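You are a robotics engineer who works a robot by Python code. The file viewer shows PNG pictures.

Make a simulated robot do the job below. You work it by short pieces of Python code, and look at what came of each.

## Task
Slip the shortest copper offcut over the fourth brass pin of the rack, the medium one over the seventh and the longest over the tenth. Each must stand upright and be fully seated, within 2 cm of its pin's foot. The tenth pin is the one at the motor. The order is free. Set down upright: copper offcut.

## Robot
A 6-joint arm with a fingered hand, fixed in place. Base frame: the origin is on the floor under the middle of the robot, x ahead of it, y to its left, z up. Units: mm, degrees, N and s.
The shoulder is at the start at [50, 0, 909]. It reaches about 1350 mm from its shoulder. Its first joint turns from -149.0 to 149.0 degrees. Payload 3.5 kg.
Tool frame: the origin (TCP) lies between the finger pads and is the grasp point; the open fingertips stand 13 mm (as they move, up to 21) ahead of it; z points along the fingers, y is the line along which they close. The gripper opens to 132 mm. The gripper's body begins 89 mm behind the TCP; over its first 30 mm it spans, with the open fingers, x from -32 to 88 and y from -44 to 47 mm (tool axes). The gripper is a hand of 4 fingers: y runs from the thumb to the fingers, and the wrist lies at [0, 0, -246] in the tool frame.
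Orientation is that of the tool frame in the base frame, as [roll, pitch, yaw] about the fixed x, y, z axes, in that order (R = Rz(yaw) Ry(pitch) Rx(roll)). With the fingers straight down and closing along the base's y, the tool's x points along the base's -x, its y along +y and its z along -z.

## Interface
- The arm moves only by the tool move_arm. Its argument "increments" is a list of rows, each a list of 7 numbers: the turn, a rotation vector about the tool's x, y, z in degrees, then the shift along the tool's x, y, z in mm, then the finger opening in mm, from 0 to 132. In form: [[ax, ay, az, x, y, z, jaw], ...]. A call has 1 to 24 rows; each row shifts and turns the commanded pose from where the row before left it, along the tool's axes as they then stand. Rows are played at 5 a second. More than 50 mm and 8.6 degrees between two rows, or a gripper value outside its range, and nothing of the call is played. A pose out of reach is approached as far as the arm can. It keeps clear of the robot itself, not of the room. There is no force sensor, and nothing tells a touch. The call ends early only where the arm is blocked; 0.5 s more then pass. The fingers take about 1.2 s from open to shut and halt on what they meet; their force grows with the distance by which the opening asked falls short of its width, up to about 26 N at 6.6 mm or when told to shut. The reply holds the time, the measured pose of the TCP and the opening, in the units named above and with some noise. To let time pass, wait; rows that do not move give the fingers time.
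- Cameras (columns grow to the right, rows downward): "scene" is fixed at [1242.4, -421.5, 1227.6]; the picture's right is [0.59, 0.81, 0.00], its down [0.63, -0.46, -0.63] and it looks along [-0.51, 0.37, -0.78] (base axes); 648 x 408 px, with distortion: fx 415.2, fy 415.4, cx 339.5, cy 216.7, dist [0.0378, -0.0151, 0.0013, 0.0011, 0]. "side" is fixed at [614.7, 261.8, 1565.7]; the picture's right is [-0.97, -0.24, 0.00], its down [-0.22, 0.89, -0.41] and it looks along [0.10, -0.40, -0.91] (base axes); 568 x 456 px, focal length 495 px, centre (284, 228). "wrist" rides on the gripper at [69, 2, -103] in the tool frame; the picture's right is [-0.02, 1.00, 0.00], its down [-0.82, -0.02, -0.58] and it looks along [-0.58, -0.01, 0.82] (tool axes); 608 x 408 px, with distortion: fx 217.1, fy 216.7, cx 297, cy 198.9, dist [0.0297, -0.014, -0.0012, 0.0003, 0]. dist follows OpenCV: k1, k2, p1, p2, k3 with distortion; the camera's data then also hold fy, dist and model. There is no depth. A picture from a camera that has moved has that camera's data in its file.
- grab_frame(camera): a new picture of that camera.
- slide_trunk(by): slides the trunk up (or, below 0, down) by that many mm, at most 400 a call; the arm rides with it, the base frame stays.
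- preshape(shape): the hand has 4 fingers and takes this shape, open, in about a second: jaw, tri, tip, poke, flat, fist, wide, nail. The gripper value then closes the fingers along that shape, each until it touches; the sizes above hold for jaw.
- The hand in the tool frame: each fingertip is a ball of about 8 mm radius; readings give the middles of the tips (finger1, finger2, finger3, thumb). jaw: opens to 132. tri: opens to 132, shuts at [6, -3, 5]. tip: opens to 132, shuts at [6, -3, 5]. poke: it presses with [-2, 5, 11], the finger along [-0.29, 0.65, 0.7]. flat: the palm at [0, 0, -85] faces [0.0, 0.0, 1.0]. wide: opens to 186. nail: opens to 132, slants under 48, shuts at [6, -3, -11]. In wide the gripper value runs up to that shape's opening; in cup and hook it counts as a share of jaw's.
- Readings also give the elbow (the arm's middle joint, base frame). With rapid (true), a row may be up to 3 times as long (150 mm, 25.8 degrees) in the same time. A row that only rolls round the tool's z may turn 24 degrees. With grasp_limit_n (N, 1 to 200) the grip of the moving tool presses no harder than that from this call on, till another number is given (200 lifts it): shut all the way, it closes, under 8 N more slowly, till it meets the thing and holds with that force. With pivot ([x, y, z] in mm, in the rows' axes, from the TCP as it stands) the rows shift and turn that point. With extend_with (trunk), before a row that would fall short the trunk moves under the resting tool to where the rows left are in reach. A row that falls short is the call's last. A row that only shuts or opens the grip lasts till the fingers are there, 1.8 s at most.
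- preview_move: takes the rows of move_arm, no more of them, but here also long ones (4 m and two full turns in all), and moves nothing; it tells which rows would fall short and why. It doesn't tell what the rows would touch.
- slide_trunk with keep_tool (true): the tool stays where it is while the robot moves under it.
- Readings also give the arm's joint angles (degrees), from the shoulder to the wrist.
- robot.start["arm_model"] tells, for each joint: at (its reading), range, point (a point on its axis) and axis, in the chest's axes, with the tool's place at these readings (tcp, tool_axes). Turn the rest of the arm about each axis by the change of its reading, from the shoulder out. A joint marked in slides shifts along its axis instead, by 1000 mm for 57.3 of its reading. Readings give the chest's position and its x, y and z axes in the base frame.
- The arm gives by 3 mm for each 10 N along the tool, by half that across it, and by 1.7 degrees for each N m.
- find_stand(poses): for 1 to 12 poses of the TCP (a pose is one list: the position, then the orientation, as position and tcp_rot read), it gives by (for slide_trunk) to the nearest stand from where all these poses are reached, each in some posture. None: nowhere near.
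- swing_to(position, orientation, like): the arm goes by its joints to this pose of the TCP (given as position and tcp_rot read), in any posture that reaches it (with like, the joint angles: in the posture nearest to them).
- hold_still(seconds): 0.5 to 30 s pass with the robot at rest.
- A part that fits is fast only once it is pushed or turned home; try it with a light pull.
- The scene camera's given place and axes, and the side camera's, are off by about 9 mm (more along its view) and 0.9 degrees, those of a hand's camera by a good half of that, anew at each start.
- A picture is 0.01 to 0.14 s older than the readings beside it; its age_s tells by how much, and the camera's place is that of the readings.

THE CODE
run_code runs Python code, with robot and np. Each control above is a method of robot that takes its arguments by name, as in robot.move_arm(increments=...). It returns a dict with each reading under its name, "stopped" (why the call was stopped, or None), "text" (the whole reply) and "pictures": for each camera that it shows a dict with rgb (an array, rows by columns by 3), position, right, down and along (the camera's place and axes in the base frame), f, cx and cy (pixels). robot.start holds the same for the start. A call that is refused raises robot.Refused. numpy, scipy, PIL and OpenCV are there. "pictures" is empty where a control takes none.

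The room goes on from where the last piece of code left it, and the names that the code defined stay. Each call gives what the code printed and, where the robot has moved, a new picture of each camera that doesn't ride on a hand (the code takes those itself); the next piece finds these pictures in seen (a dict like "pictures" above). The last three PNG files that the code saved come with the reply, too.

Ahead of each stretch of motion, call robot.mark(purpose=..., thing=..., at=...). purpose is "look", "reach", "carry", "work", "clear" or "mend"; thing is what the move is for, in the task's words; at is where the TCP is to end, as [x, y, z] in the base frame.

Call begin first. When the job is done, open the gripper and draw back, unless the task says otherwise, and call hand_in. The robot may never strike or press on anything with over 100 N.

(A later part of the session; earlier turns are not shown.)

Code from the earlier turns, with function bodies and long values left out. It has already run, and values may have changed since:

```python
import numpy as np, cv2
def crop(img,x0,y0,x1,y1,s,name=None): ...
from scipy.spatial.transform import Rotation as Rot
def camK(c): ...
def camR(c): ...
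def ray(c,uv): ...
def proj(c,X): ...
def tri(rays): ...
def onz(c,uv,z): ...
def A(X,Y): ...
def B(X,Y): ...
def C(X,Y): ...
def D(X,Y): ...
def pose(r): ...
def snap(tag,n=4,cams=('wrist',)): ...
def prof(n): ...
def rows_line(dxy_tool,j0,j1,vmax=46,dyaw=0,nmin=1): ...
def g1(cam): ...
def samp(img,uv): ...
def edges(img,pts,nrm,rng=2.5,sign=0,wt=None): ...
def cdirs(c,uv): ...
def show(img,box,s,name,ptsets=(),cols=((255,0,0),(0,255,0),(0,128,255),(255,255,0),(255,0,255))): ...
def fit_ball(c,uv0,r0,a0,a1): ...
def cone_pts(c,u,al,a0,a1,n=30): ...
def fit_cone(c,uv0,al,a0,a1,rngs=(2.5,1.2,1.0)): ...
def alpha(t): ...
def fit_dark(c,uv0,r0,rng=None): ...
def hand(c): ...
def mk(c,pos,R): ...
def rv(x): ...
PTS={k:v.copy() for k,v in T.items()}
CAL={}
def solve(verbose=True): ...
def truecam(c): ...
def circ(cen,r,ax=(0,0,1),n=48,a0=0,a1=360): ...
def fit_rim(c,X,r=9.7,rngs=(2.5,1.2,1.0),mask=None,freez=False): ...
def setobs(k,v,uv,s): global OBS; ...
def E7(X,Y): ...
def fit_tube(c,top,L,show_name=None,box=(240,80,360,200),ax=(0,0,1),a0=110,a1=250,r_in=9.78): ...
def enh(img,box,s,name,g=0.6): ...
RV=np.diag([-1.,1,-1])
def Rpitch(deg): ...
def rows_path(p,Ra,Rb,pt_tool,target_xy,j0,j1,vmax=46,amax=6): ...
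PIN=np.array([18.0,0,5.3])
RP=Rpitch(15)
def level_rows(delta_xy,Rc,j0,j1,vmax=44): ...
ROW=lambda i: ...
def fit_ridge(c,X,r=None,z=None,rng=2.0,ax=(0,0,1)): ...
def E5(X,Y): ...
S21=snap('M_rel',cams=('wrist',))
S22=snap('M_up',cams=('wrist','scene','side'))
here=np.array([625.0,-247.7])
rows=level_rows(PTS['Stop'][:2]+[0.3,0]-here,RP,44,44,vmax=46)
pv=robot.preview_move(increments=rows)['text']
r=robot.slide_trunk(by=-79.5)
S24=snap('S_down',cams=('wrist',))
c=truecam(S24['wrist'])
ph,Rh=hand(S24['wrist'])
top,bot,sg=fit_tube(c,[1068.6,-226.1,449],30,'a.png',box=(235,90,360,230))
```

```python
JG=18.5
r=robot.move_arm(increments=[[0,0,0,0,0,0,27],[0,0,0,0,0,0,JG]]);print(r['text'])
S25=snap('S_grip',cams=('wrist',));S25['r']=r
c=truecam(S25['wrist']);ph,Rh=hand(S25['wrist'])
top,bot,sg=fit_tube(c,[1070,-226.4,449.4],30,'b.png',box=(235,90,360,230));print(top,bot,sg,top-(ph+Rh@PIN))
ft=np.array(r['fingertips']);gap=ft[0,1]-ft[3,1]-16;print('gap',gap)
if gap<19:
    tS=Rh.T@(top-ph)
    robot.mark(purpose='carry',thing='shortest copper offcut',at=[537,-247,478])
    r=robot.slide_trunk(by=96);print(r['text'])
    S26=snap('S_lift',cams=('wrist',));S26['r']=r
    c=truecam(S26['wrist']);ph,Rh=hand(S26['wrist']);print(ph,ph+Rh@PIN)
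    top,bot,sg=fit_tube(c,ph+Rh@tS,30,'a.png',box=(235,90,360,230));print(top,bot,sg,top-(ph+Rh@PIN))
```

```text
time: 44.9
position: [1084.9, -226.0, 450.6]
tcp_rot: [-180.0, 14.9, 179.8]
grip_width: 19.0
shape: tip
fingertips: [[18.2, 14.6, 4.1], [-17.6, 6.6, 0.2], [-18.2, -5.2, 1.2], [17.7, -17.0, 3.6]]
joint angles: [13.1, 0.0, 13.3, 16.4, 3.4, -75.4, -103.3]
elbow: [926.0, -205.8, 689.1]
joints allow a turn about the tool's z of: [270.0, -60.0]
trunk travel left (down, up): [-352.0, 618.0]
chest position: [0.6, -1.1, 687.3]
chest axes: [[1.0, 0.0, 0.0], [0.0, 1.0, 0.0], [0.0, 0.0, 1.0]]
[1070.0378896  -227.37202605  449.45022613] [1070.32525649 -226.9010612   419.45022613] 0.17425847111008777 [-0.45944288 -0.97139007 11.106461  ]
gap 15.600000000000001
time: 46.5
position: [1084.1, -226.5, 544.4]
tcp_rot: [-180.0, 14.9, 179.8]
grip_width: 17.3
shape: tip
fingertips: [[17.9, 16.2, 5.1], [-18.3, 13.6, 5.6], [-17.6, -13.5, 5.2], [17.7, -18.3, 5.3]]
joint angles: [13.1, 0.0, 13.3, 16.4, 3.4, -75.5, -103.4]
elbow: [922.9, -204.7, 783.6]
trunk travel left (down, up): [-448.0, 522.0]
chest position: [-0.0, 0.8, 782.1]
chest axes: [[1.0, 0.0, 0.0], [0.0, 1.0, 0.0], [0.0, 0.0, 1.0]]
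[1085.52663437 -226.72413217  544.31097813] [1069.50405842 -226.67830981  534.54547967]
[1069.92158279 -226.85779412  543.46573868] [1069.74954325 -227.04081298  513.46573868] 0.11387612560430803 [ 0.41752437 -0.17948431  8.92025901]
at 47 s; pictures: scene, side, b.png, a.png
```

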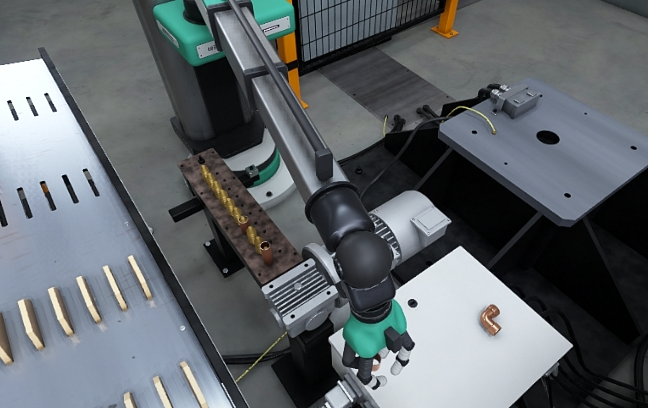

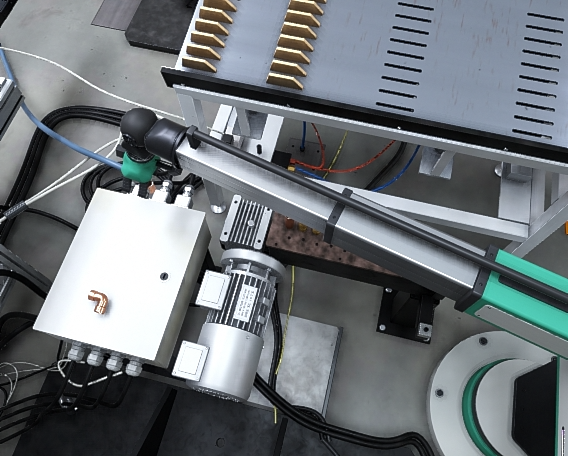

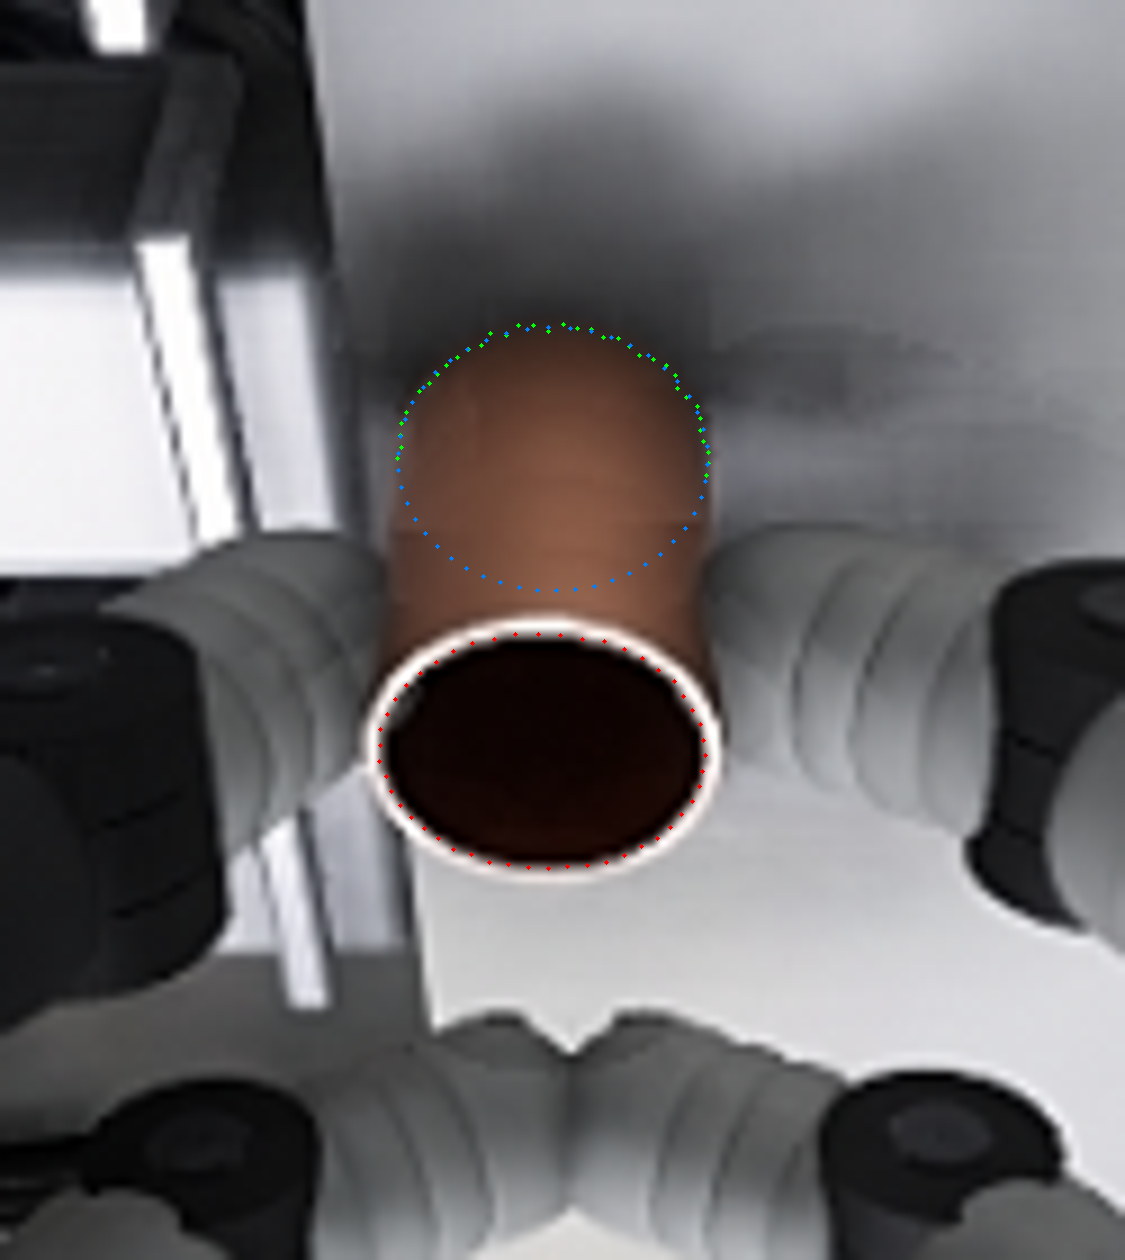

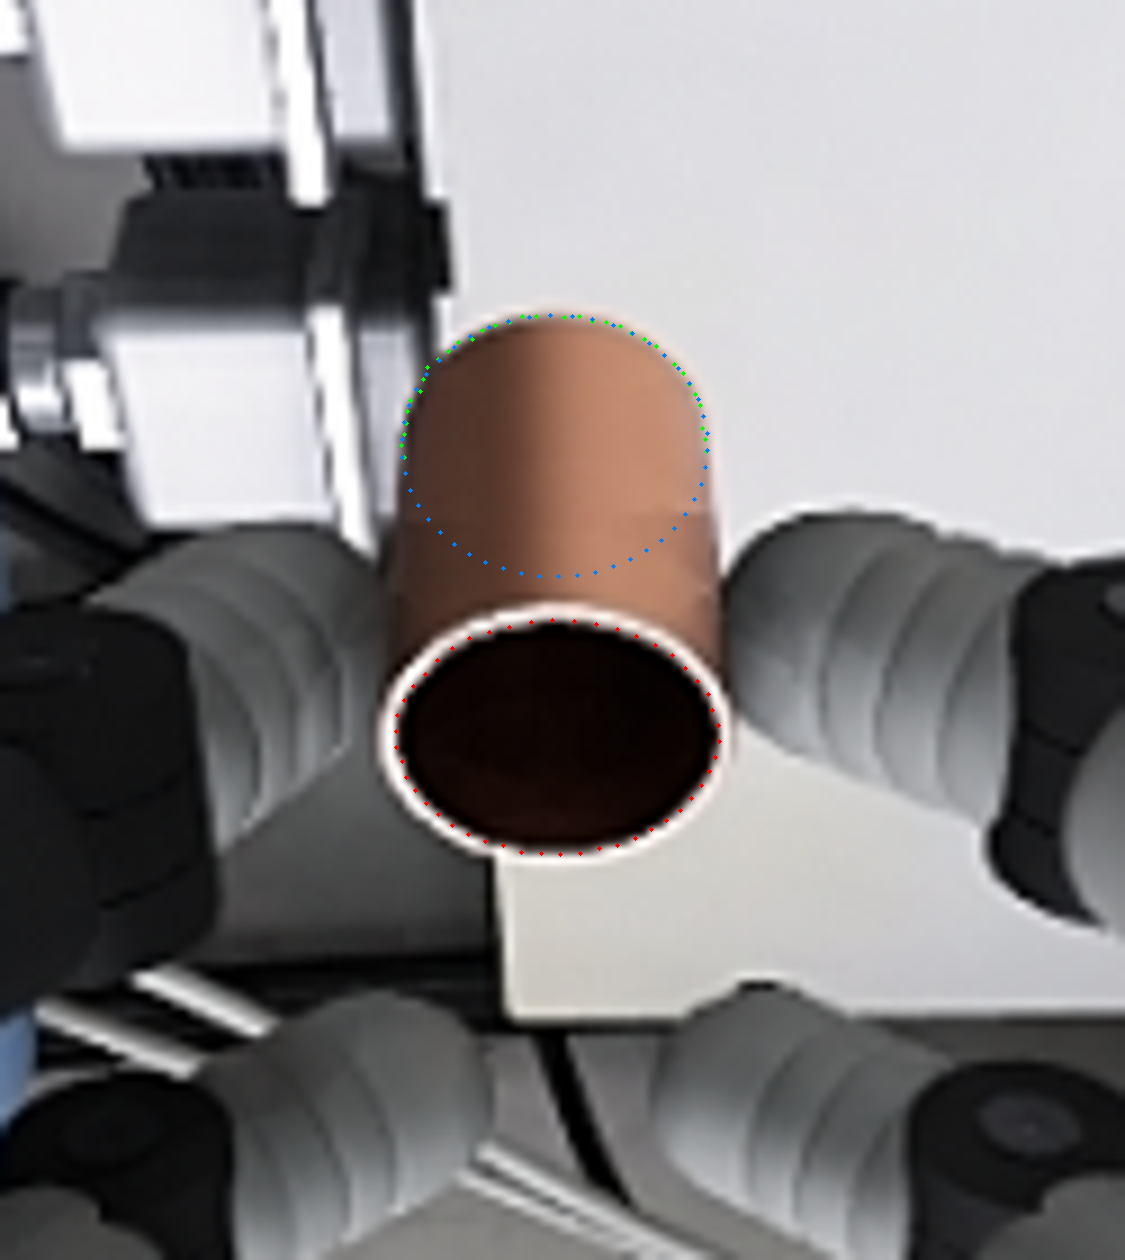

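```python
rows=level_rows(np.array([521.2,-247.6])-np.array([1069.4,-226.8]),RP,JG,JG,vmax=44)
pv=robot.preview_move(increments=rows)['text'];print(len(rows),pv)
if pv.startswith('every'):
    r=robot.move_arm(increments=rows);print(r['text'])
    S27=snap('S_pin',cams=('wrist','scene','side'));S27['r']=r
    c=truecam(S27['wrist']);ph,Rh=hand(S27['wrist']);print(ph,ph+Rh@PIN)
    top,bot,sg=fit_tube(c,ph+Rh@PIN+[1,0,7.5],30,'a.png',box=(235,90,360,230));print(top,bot,sg,top-(ph+Rh@PIN))
    show(c['rgb'],(220,0,400,240),5,'b.png',[proj(c,[[*ROW(i),490.3] for i in (2,3,4,5,6,7,8,9,10)]),proj(c,[PTS[k] for k in ['h2','h3','h4','h5','h6','h7','c6','c8']])])
    crop(S27['scene']['rgb'],185,140,295,280,7,'c.png')
```

```text
15 every row is in reach
fingertips at the last pose, as now bent (base frame): [[521.0, -229.0, 535.0], [556.0, -232.0, 544.0], [556.0, -260.0, 544.0], [521.0, -264.0, 535.0]]
time: 49.9
position: [537.3, -244.2, 545.7]
tcp_rot: [-180.0, 15.1, 179.9]
grip_width: 16.5
shape: tip
fingertips: [[18.1, 17.7, 6.7], [-17.6, 14.8, 3.9], [-18.4, -15.6, 5.0], [17.7, -18.3, 5.3]]
joint angles: [30.1, 0.0, 0.1, 0.4, 7.7, -76.9, -120.9]
elbow: [384.5, -194.2, 782.9]
joints allow a turn about the tool's z of: [290.0, -50.0]
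trunk travel left (down, up): [-448.0, 522.0]
chest position: [-0.0, 0.8, 782.1]
chest axes: [[1.0, 0.0, 0.0], [0.0, 1.0, 0.0], [0.0, 0.0, 1.0]]
[ 537.02142813 -244.96918209  544.85017639] [ 521.03348348 -244.93575277  535.02803261]
[ 522.03724988 -244.78834604  543.10325735] [ 521.78194143 -245.47033776  513.10325735] 0.3303633734172391 [1.00376639 0.14740672 8.07522474]
at 50 s; pictures: scene, side, a.png, b.png, c.png
```

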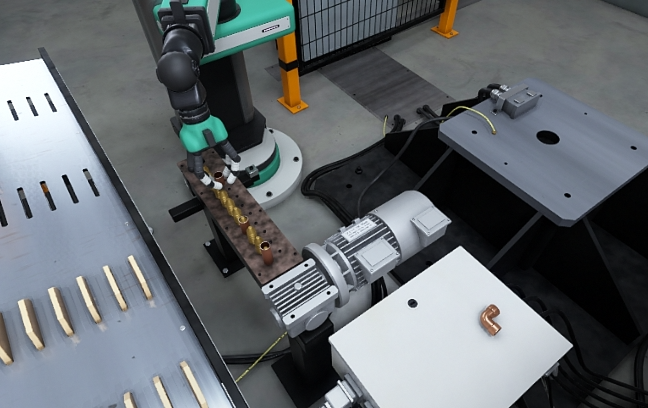

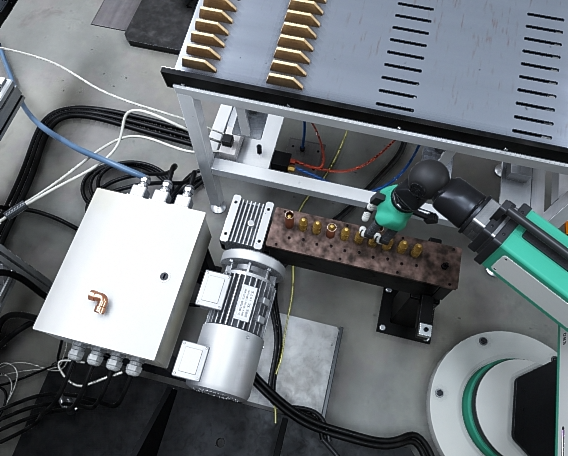

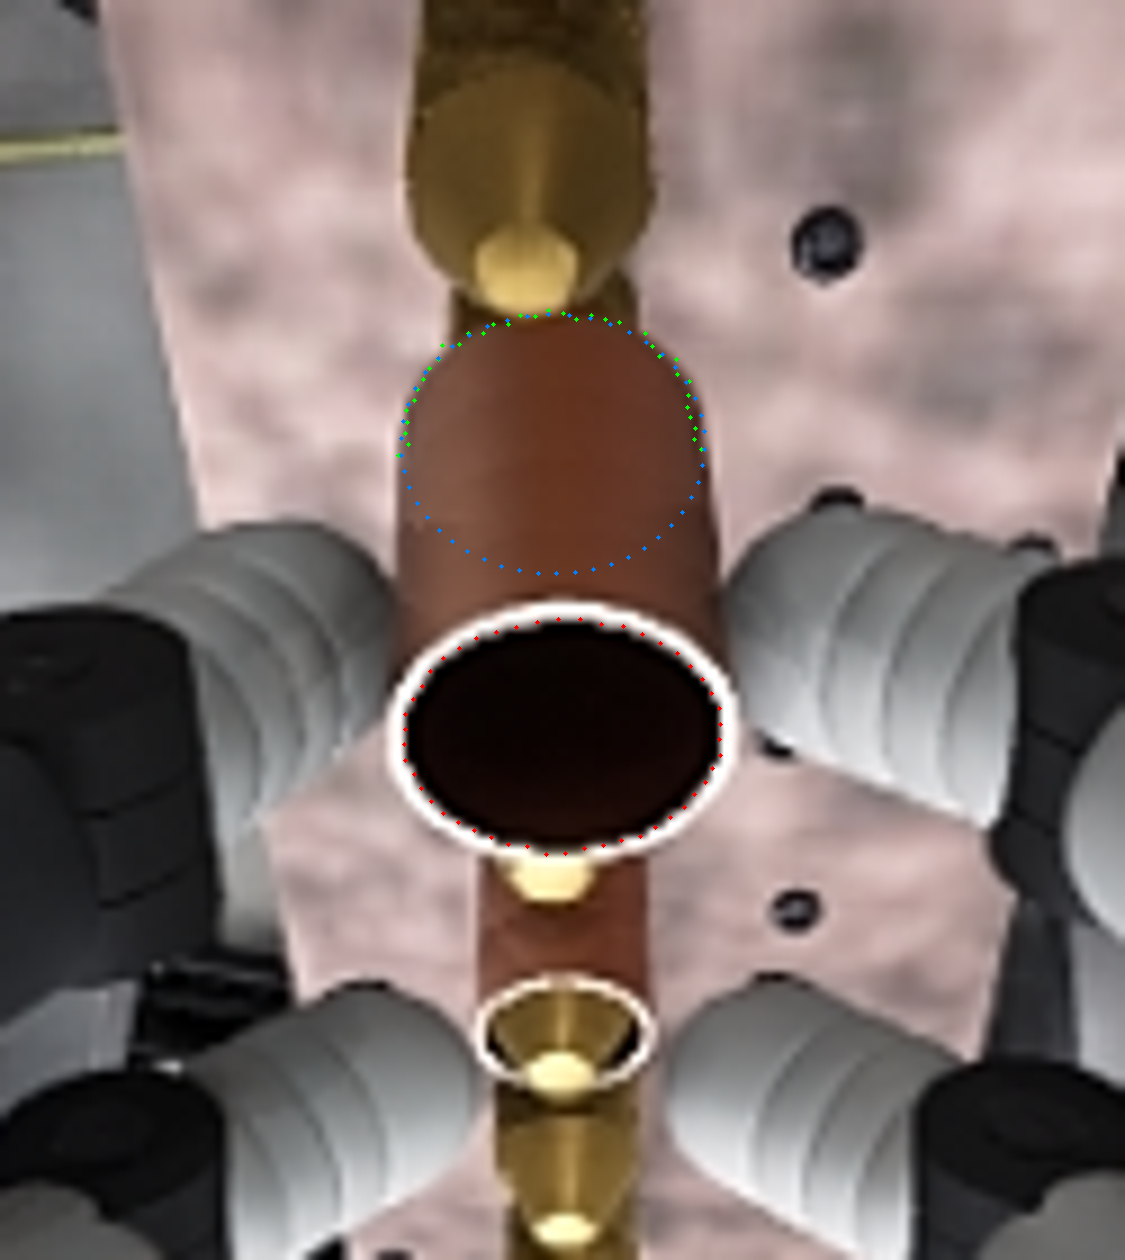

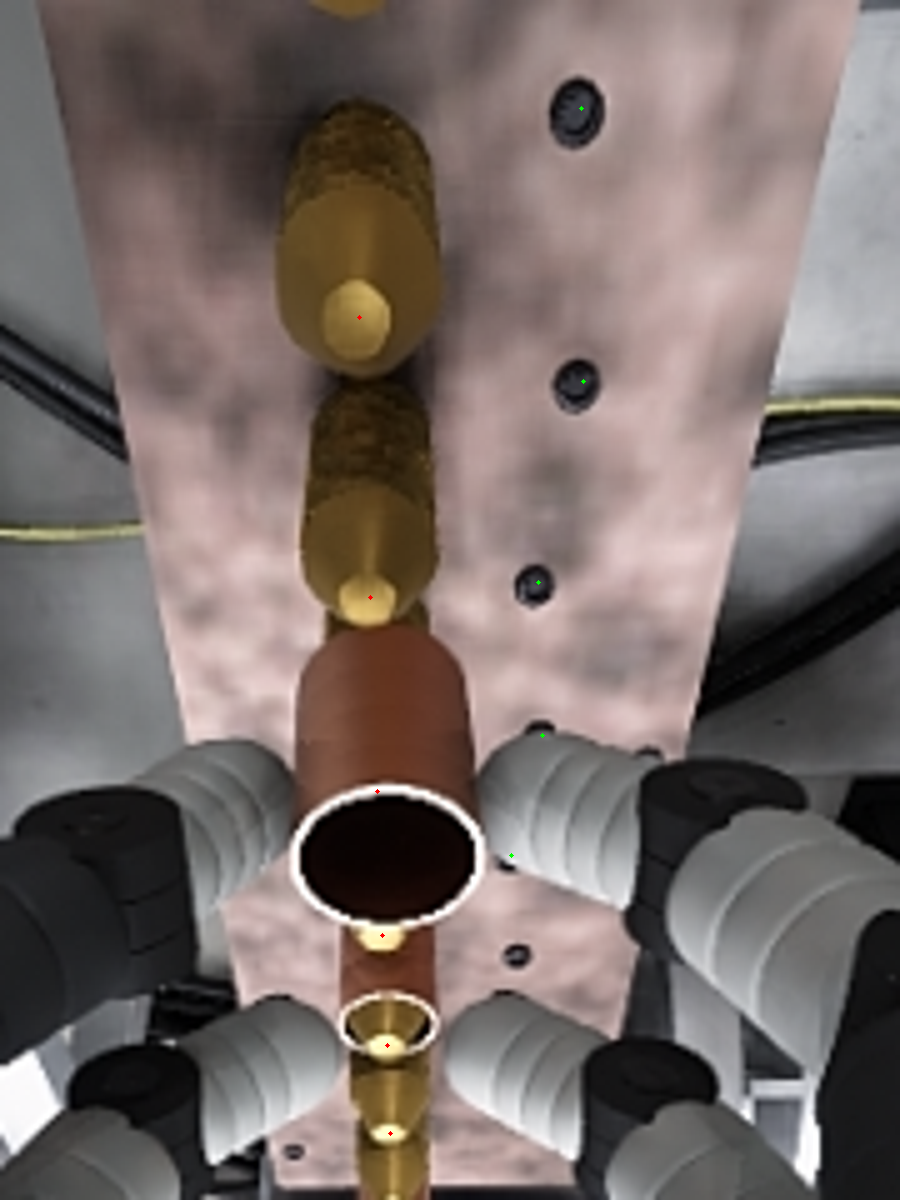

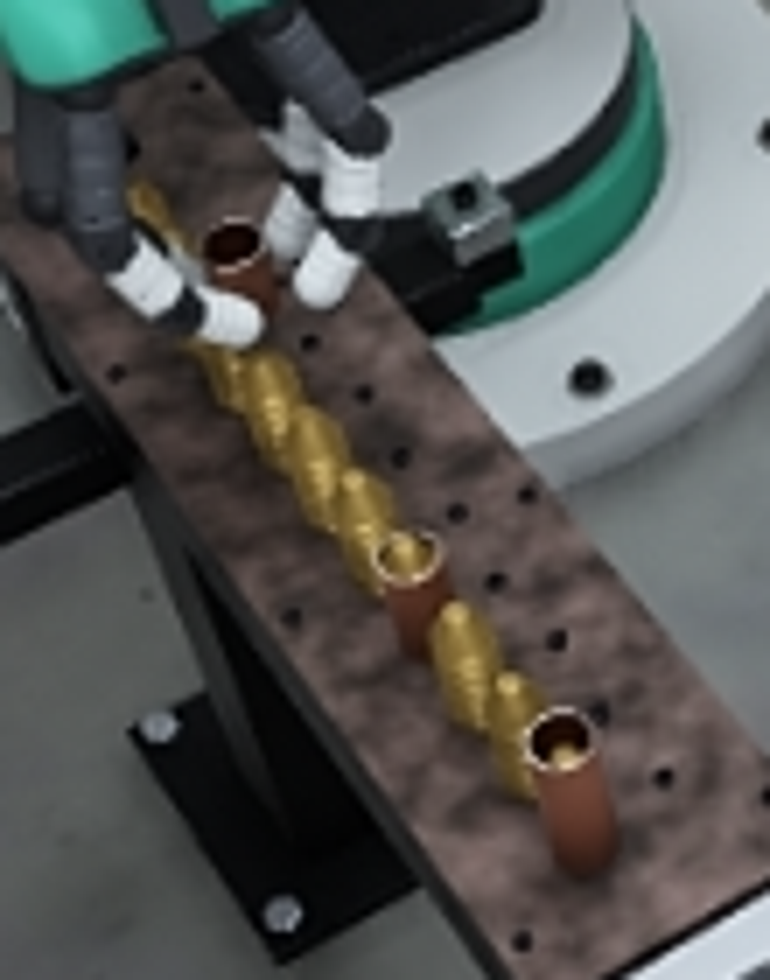

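```python
p4=onz(c,E5(367,599),490.3);p3=onz(c,E5(357,319),490.3);print(p3,p4)
d=p4[:2]-(top[:2]+bot[:2])/2+[0.4,0];print(d)
rows=level_rows(d,RP,JG,JG)
r=robot.move_arm(increments=rows)
r=robot.slide_trunk(by=-63);print(r['text'])
S28=snap('S_seat',cams=('wrist','scene'));S28['r']=r
c=truecam(S28['wrist']);ph,Rh=hand(S28['wrist']);print(ph,ph+Rh@PIN)
X0,_,e,_=fit_rim(c,ph+Rh@PIN+[0.5,0,8.5],r=9.78,rngs=(3,1.5,1),freez=True);print(X0,X0-(ph+Rh@PIN))
show(c['rgb'],(235,60,360,230),8,'a.png',[e])
crop(S28['scene']['rgb'],185,140,295,280,7,'c.png')
```

```text
[ 485.56380221 -247.53585839  490.3       ] [ 520.68327771 -247.67149285  490.3       ]
[-0.82631795 -2.54215095]
time: 51.3
position: [536.0, -248.2, 481.2]
tcp_rot: [-180.0, 15.0, 179.8]
grip_width: 16.7
shape: tip
fingertips: [[18.1, 17.7, 6.7], [-18.5, 16.5, 5.2], [-18.0, -14.9, 6.0], [17.7, -18.3, 5.3]]
joint angles: [30.4, 0.0, 0.1, 0.5, 7.6, -77.1, -121.1]
elbow: [384.9, -197.5, 716.0]
trunk travel left (down, up): [-385.0, 585.0]
chest position: [-0.2, -0.3, 719.8]
chest axes: [[1.0, 0.0, 0.0], [0.0, 1.0, 0.0], [0.0, 0.0, 1.0]]
[ 536.666524   -249.39159691  480.15898955] [ 520.648682   -249.35006186  470.38570902]
[ 519.51918684 -249.07154624  480.75795669] [-1.12949516  0.27851562 10.37224767]
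at 51 s; pictures: scene, side, a.png, c.png
```

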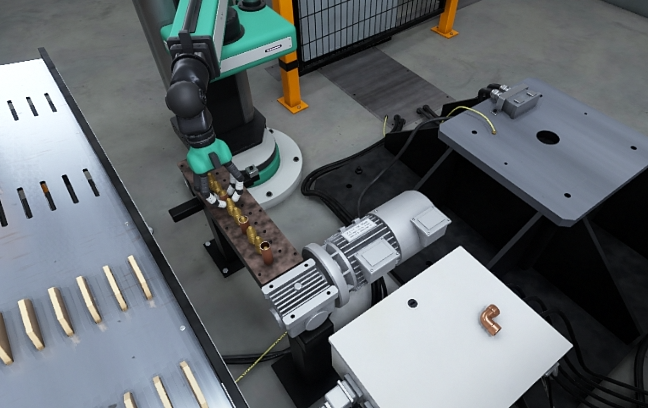

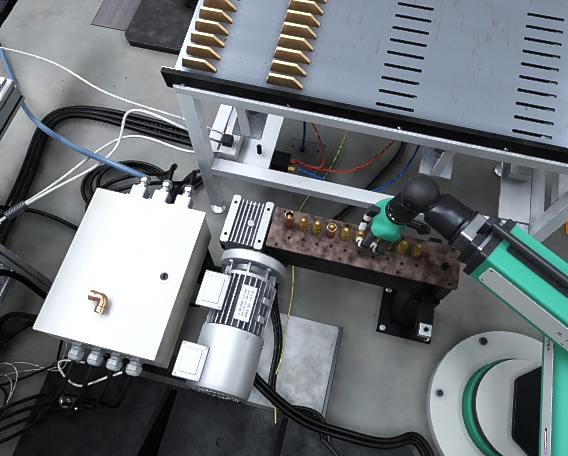

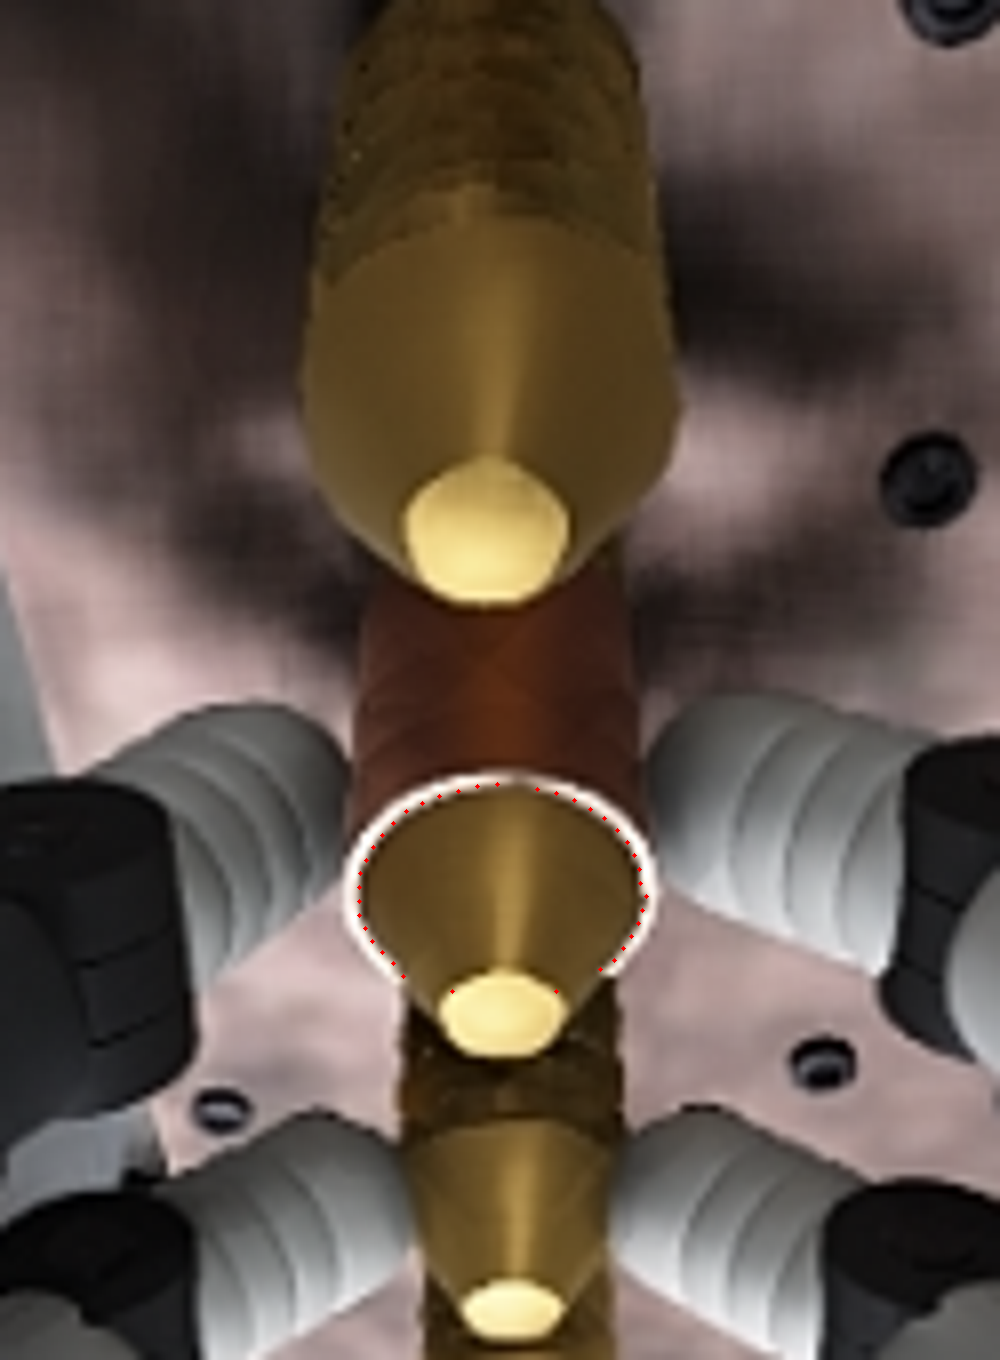

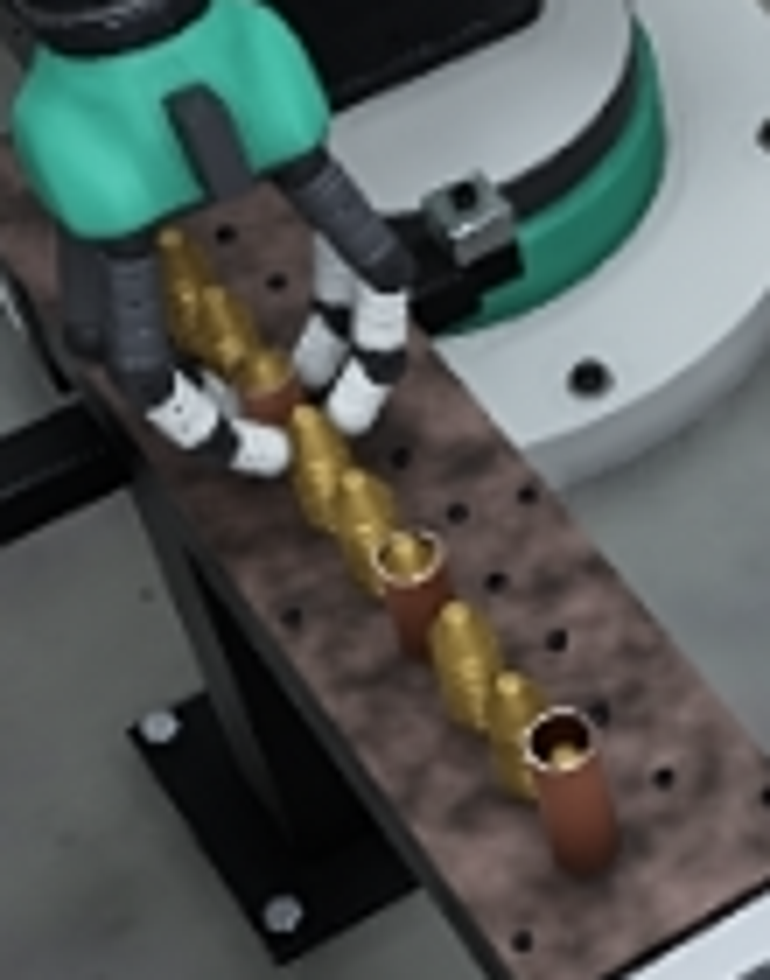

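```python
robot.mark(purpose='clear',thing='shortest copper offcut',at=[537,-248,600])
r=robot.move_arm(increments=[[0,0,0,0,0,0,50]]);print(r['text'])
S29=snap('S_rel',cams=('wrist','scene','side'));S29['r']=r
c=truecam(S29['wrist']);ph,Rh=hand(S29['wrist']);print(ph,ph+Rh@PIN)
ax4=np.array([520.3,-249.0])
show(c['rgb'],(235,60,360,230),8,'a.png',[proj(c,circ([*ax4,469.5],10.55)),proj(c,circ([*ax4,479.5],10.55)),proj(c,circ([*ax4,490],4,n=20))])
crop(S29['scene']['rgb'],185,140,295,280,7,'c.png')
```

```text
time: 52.7
position: [536.6, -248.8, 482.2]
tcp_rot: [-180.0, 14.9, 179.8]
grip_width: 49.1
shape: tip
fingertips: [[18.0, 33.5, 6.1], [-17.2, 32.2, 4.9], [-18.2, -33.2, 5.7], [17.7, -33.0, 6.2]]
joint angles: [30.4, 0.0, 0.1, 0.5, 7.6, -77.1, -121.1]
elbow: [388.4, -197.6, 720.3]
joints allow a turn about the tool's z of: [290.0, -50.0]
trunk travel left (down, up): [-385.0, 585.0]
chest position: [-0.5, -1.3, 720.9]
chest axes: [[1.0, 0.0, 0.0], [0.0, 1.0, 0.0], [0.0, 0.0, 1.0]]
[ 536.4898825  -246.91826739  480.57253508] [ 520.46285639 -246.8933457   470.81426612]
at 53 s; pictures: scene, side, a.png, c.png
```

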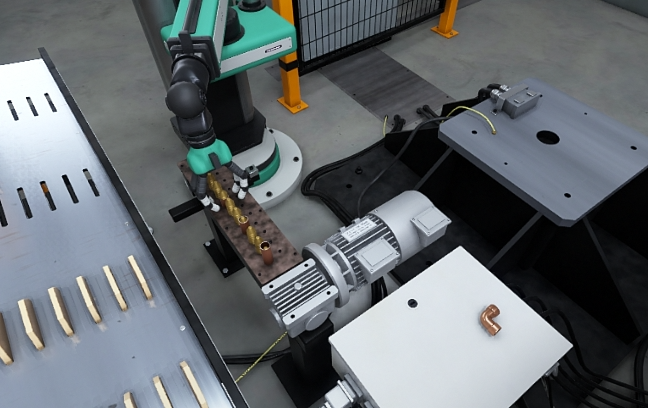

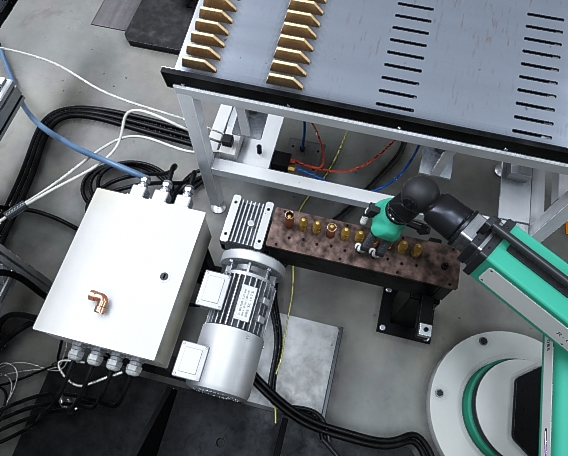

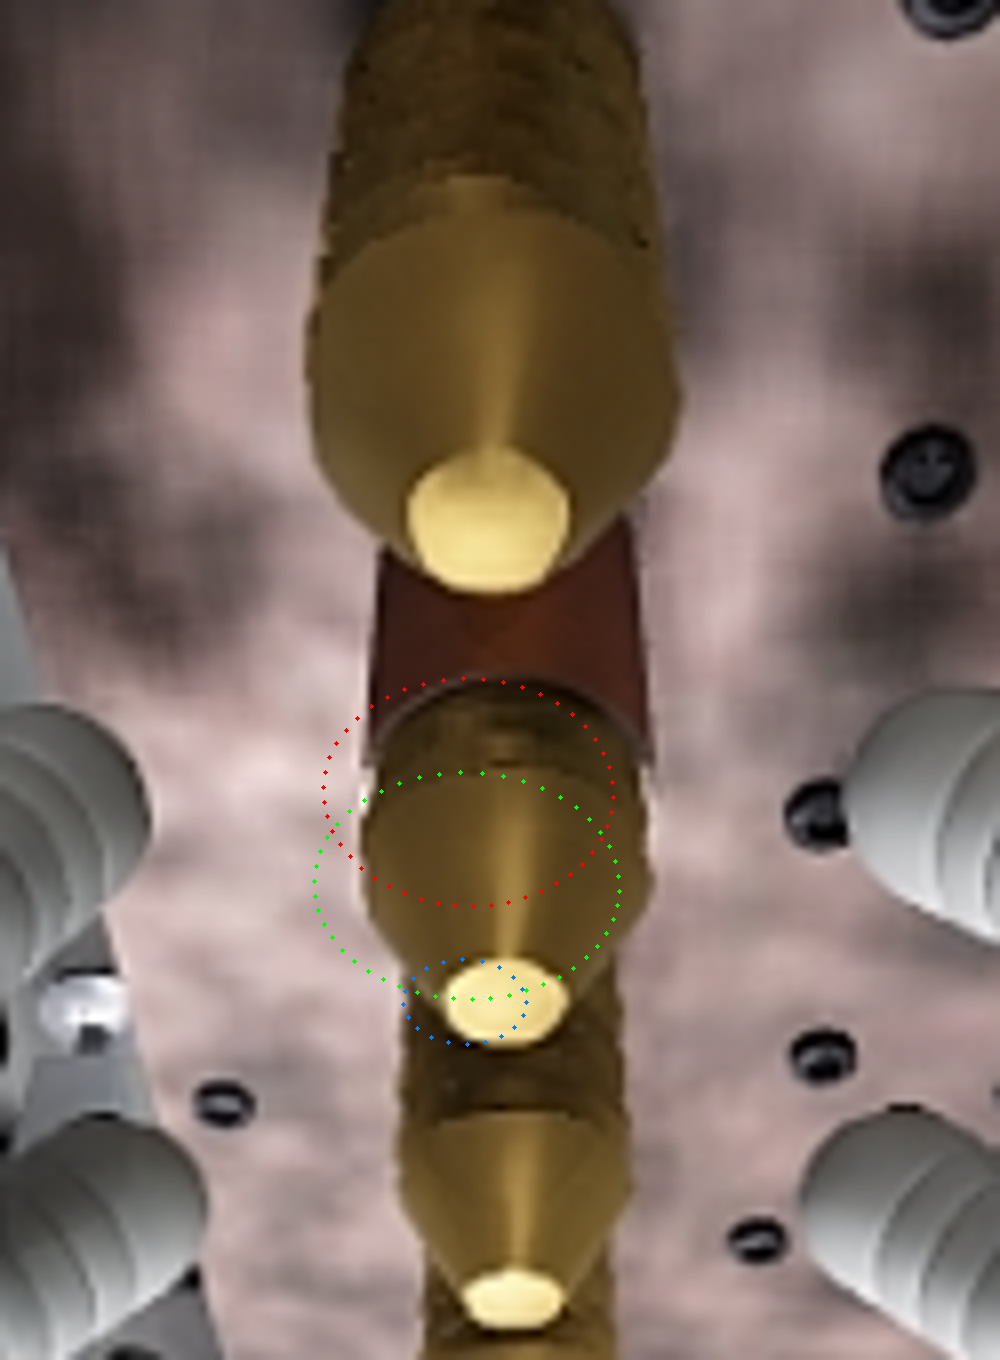

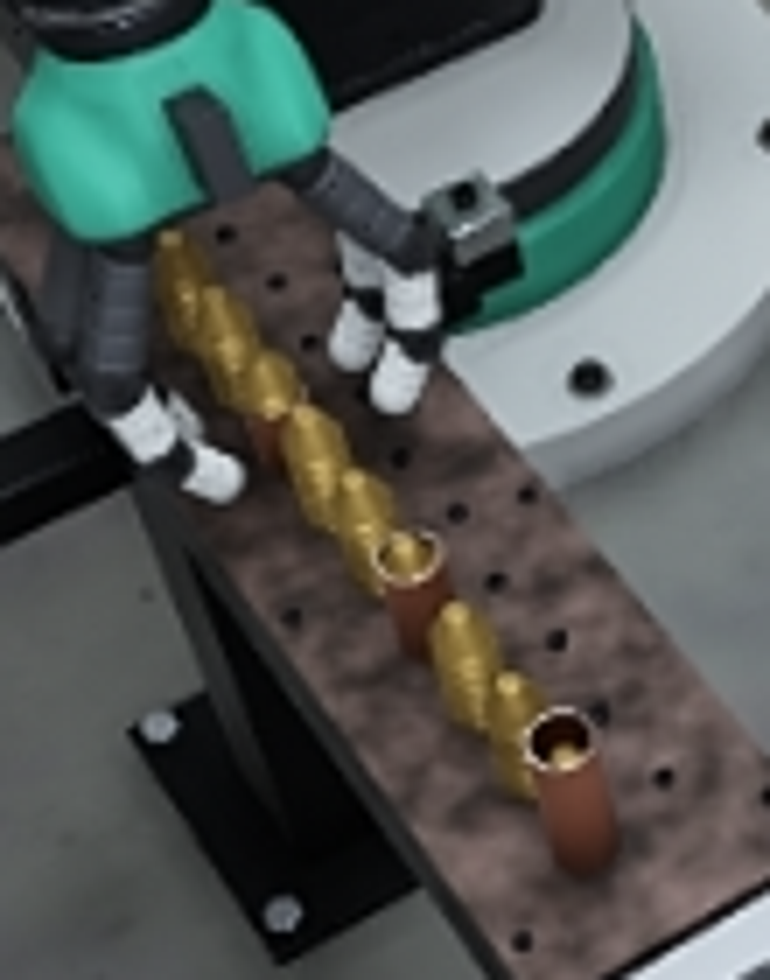

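```python
r=robot.slide_trunk(by=120);print(r['text'])
S30=snap('end',n=6,cams=('wrist','scene','side'))
csd=CAL['cams']['sd'];csc=CAL['cams']['sc']
mods=[(4,30),(7,45),(10,60)]
show(S30['side']['rgb'],(270,195,440,275),7,'a.png',[])
show(S30['scene']['rgb'],(190,150,295,280),8,'b.png',[np.vstack([proj(csc,circ([*ROW(i),440+L],10.6,n=12)) for i,L in mods])])
c=truecam(S30['wrist'])
show(c['rgb'],(240,0,360,200),6,'c.png',[np.vstack([proj(c,circ([*ROW(i),440+L],10.6,n=12)) for i,L in mods])])
```

```text
time: 54.4
position: [535.7, -249.5, 603.2]
tcp_rot: [-179.9, 14.9, 179.9]
grip_width: 49.1
shape: tip
fingertips: [[18.0, 33.5, 6.1], [-18.2, 32.9, 5.2], [-18.2, -33.2, 5.7], [17.7, -33.0, 6.2]]
joint angles: [30.4, 0.0, 0.2, 0.4, 7.6, -77.1, -121.1]
elbow: [387.4, -199.0, 840.8]
trunk travel left (down, up): [-505.0, 465.0]
chest position: [-0.2, -0.2, 841.0]
chest axes: [[1.0, 0.0, 0.0001], [0.0, 1.0, 0.0], [-0.0001, 0.0, 1.0]]
at 54 s; pictures: scene, side, a.png, b.png, c.png
```

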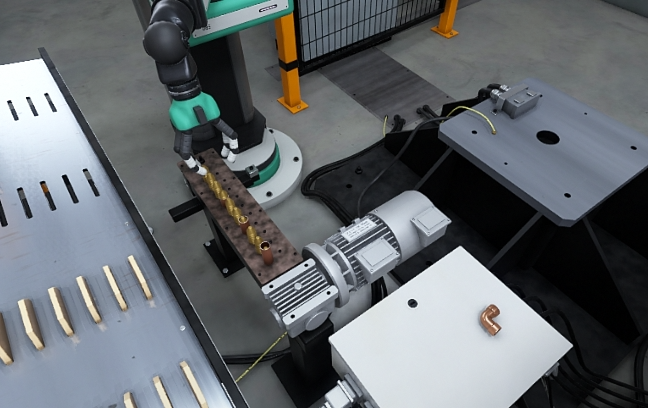

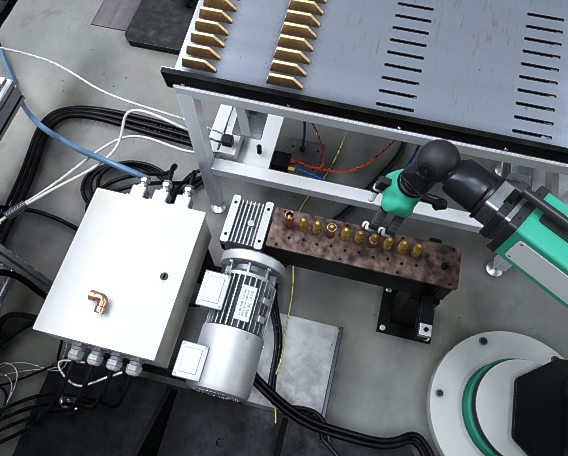

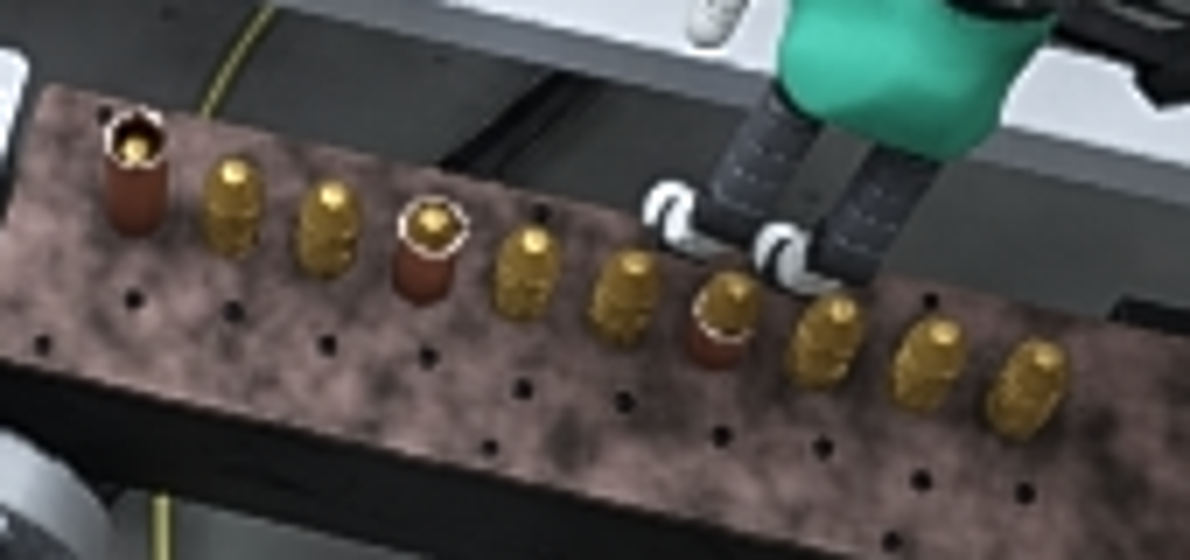

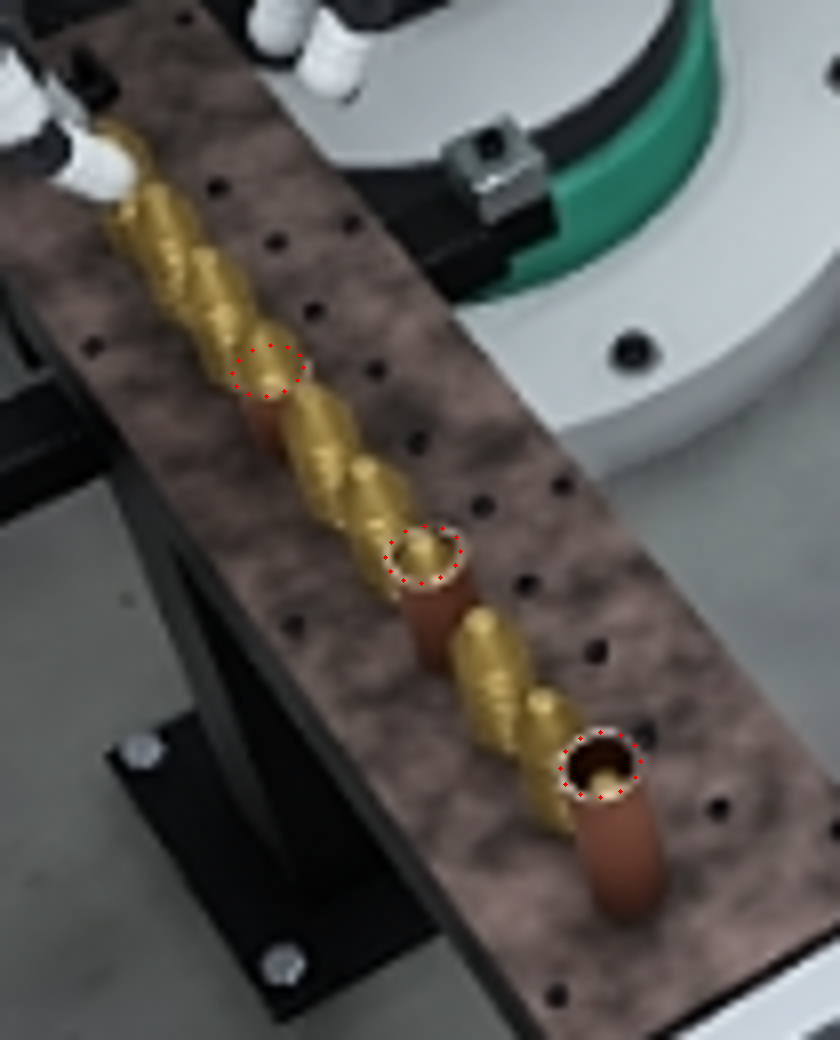

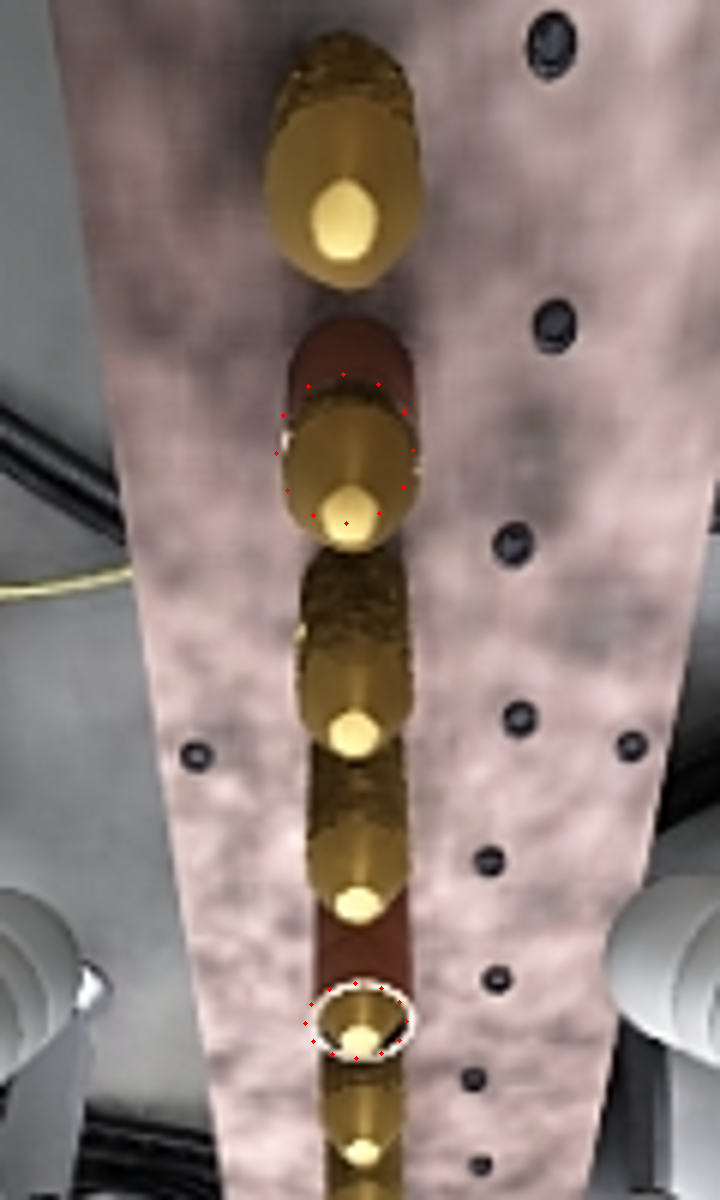

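Request:
hand_in()

```text
Handed in.
```

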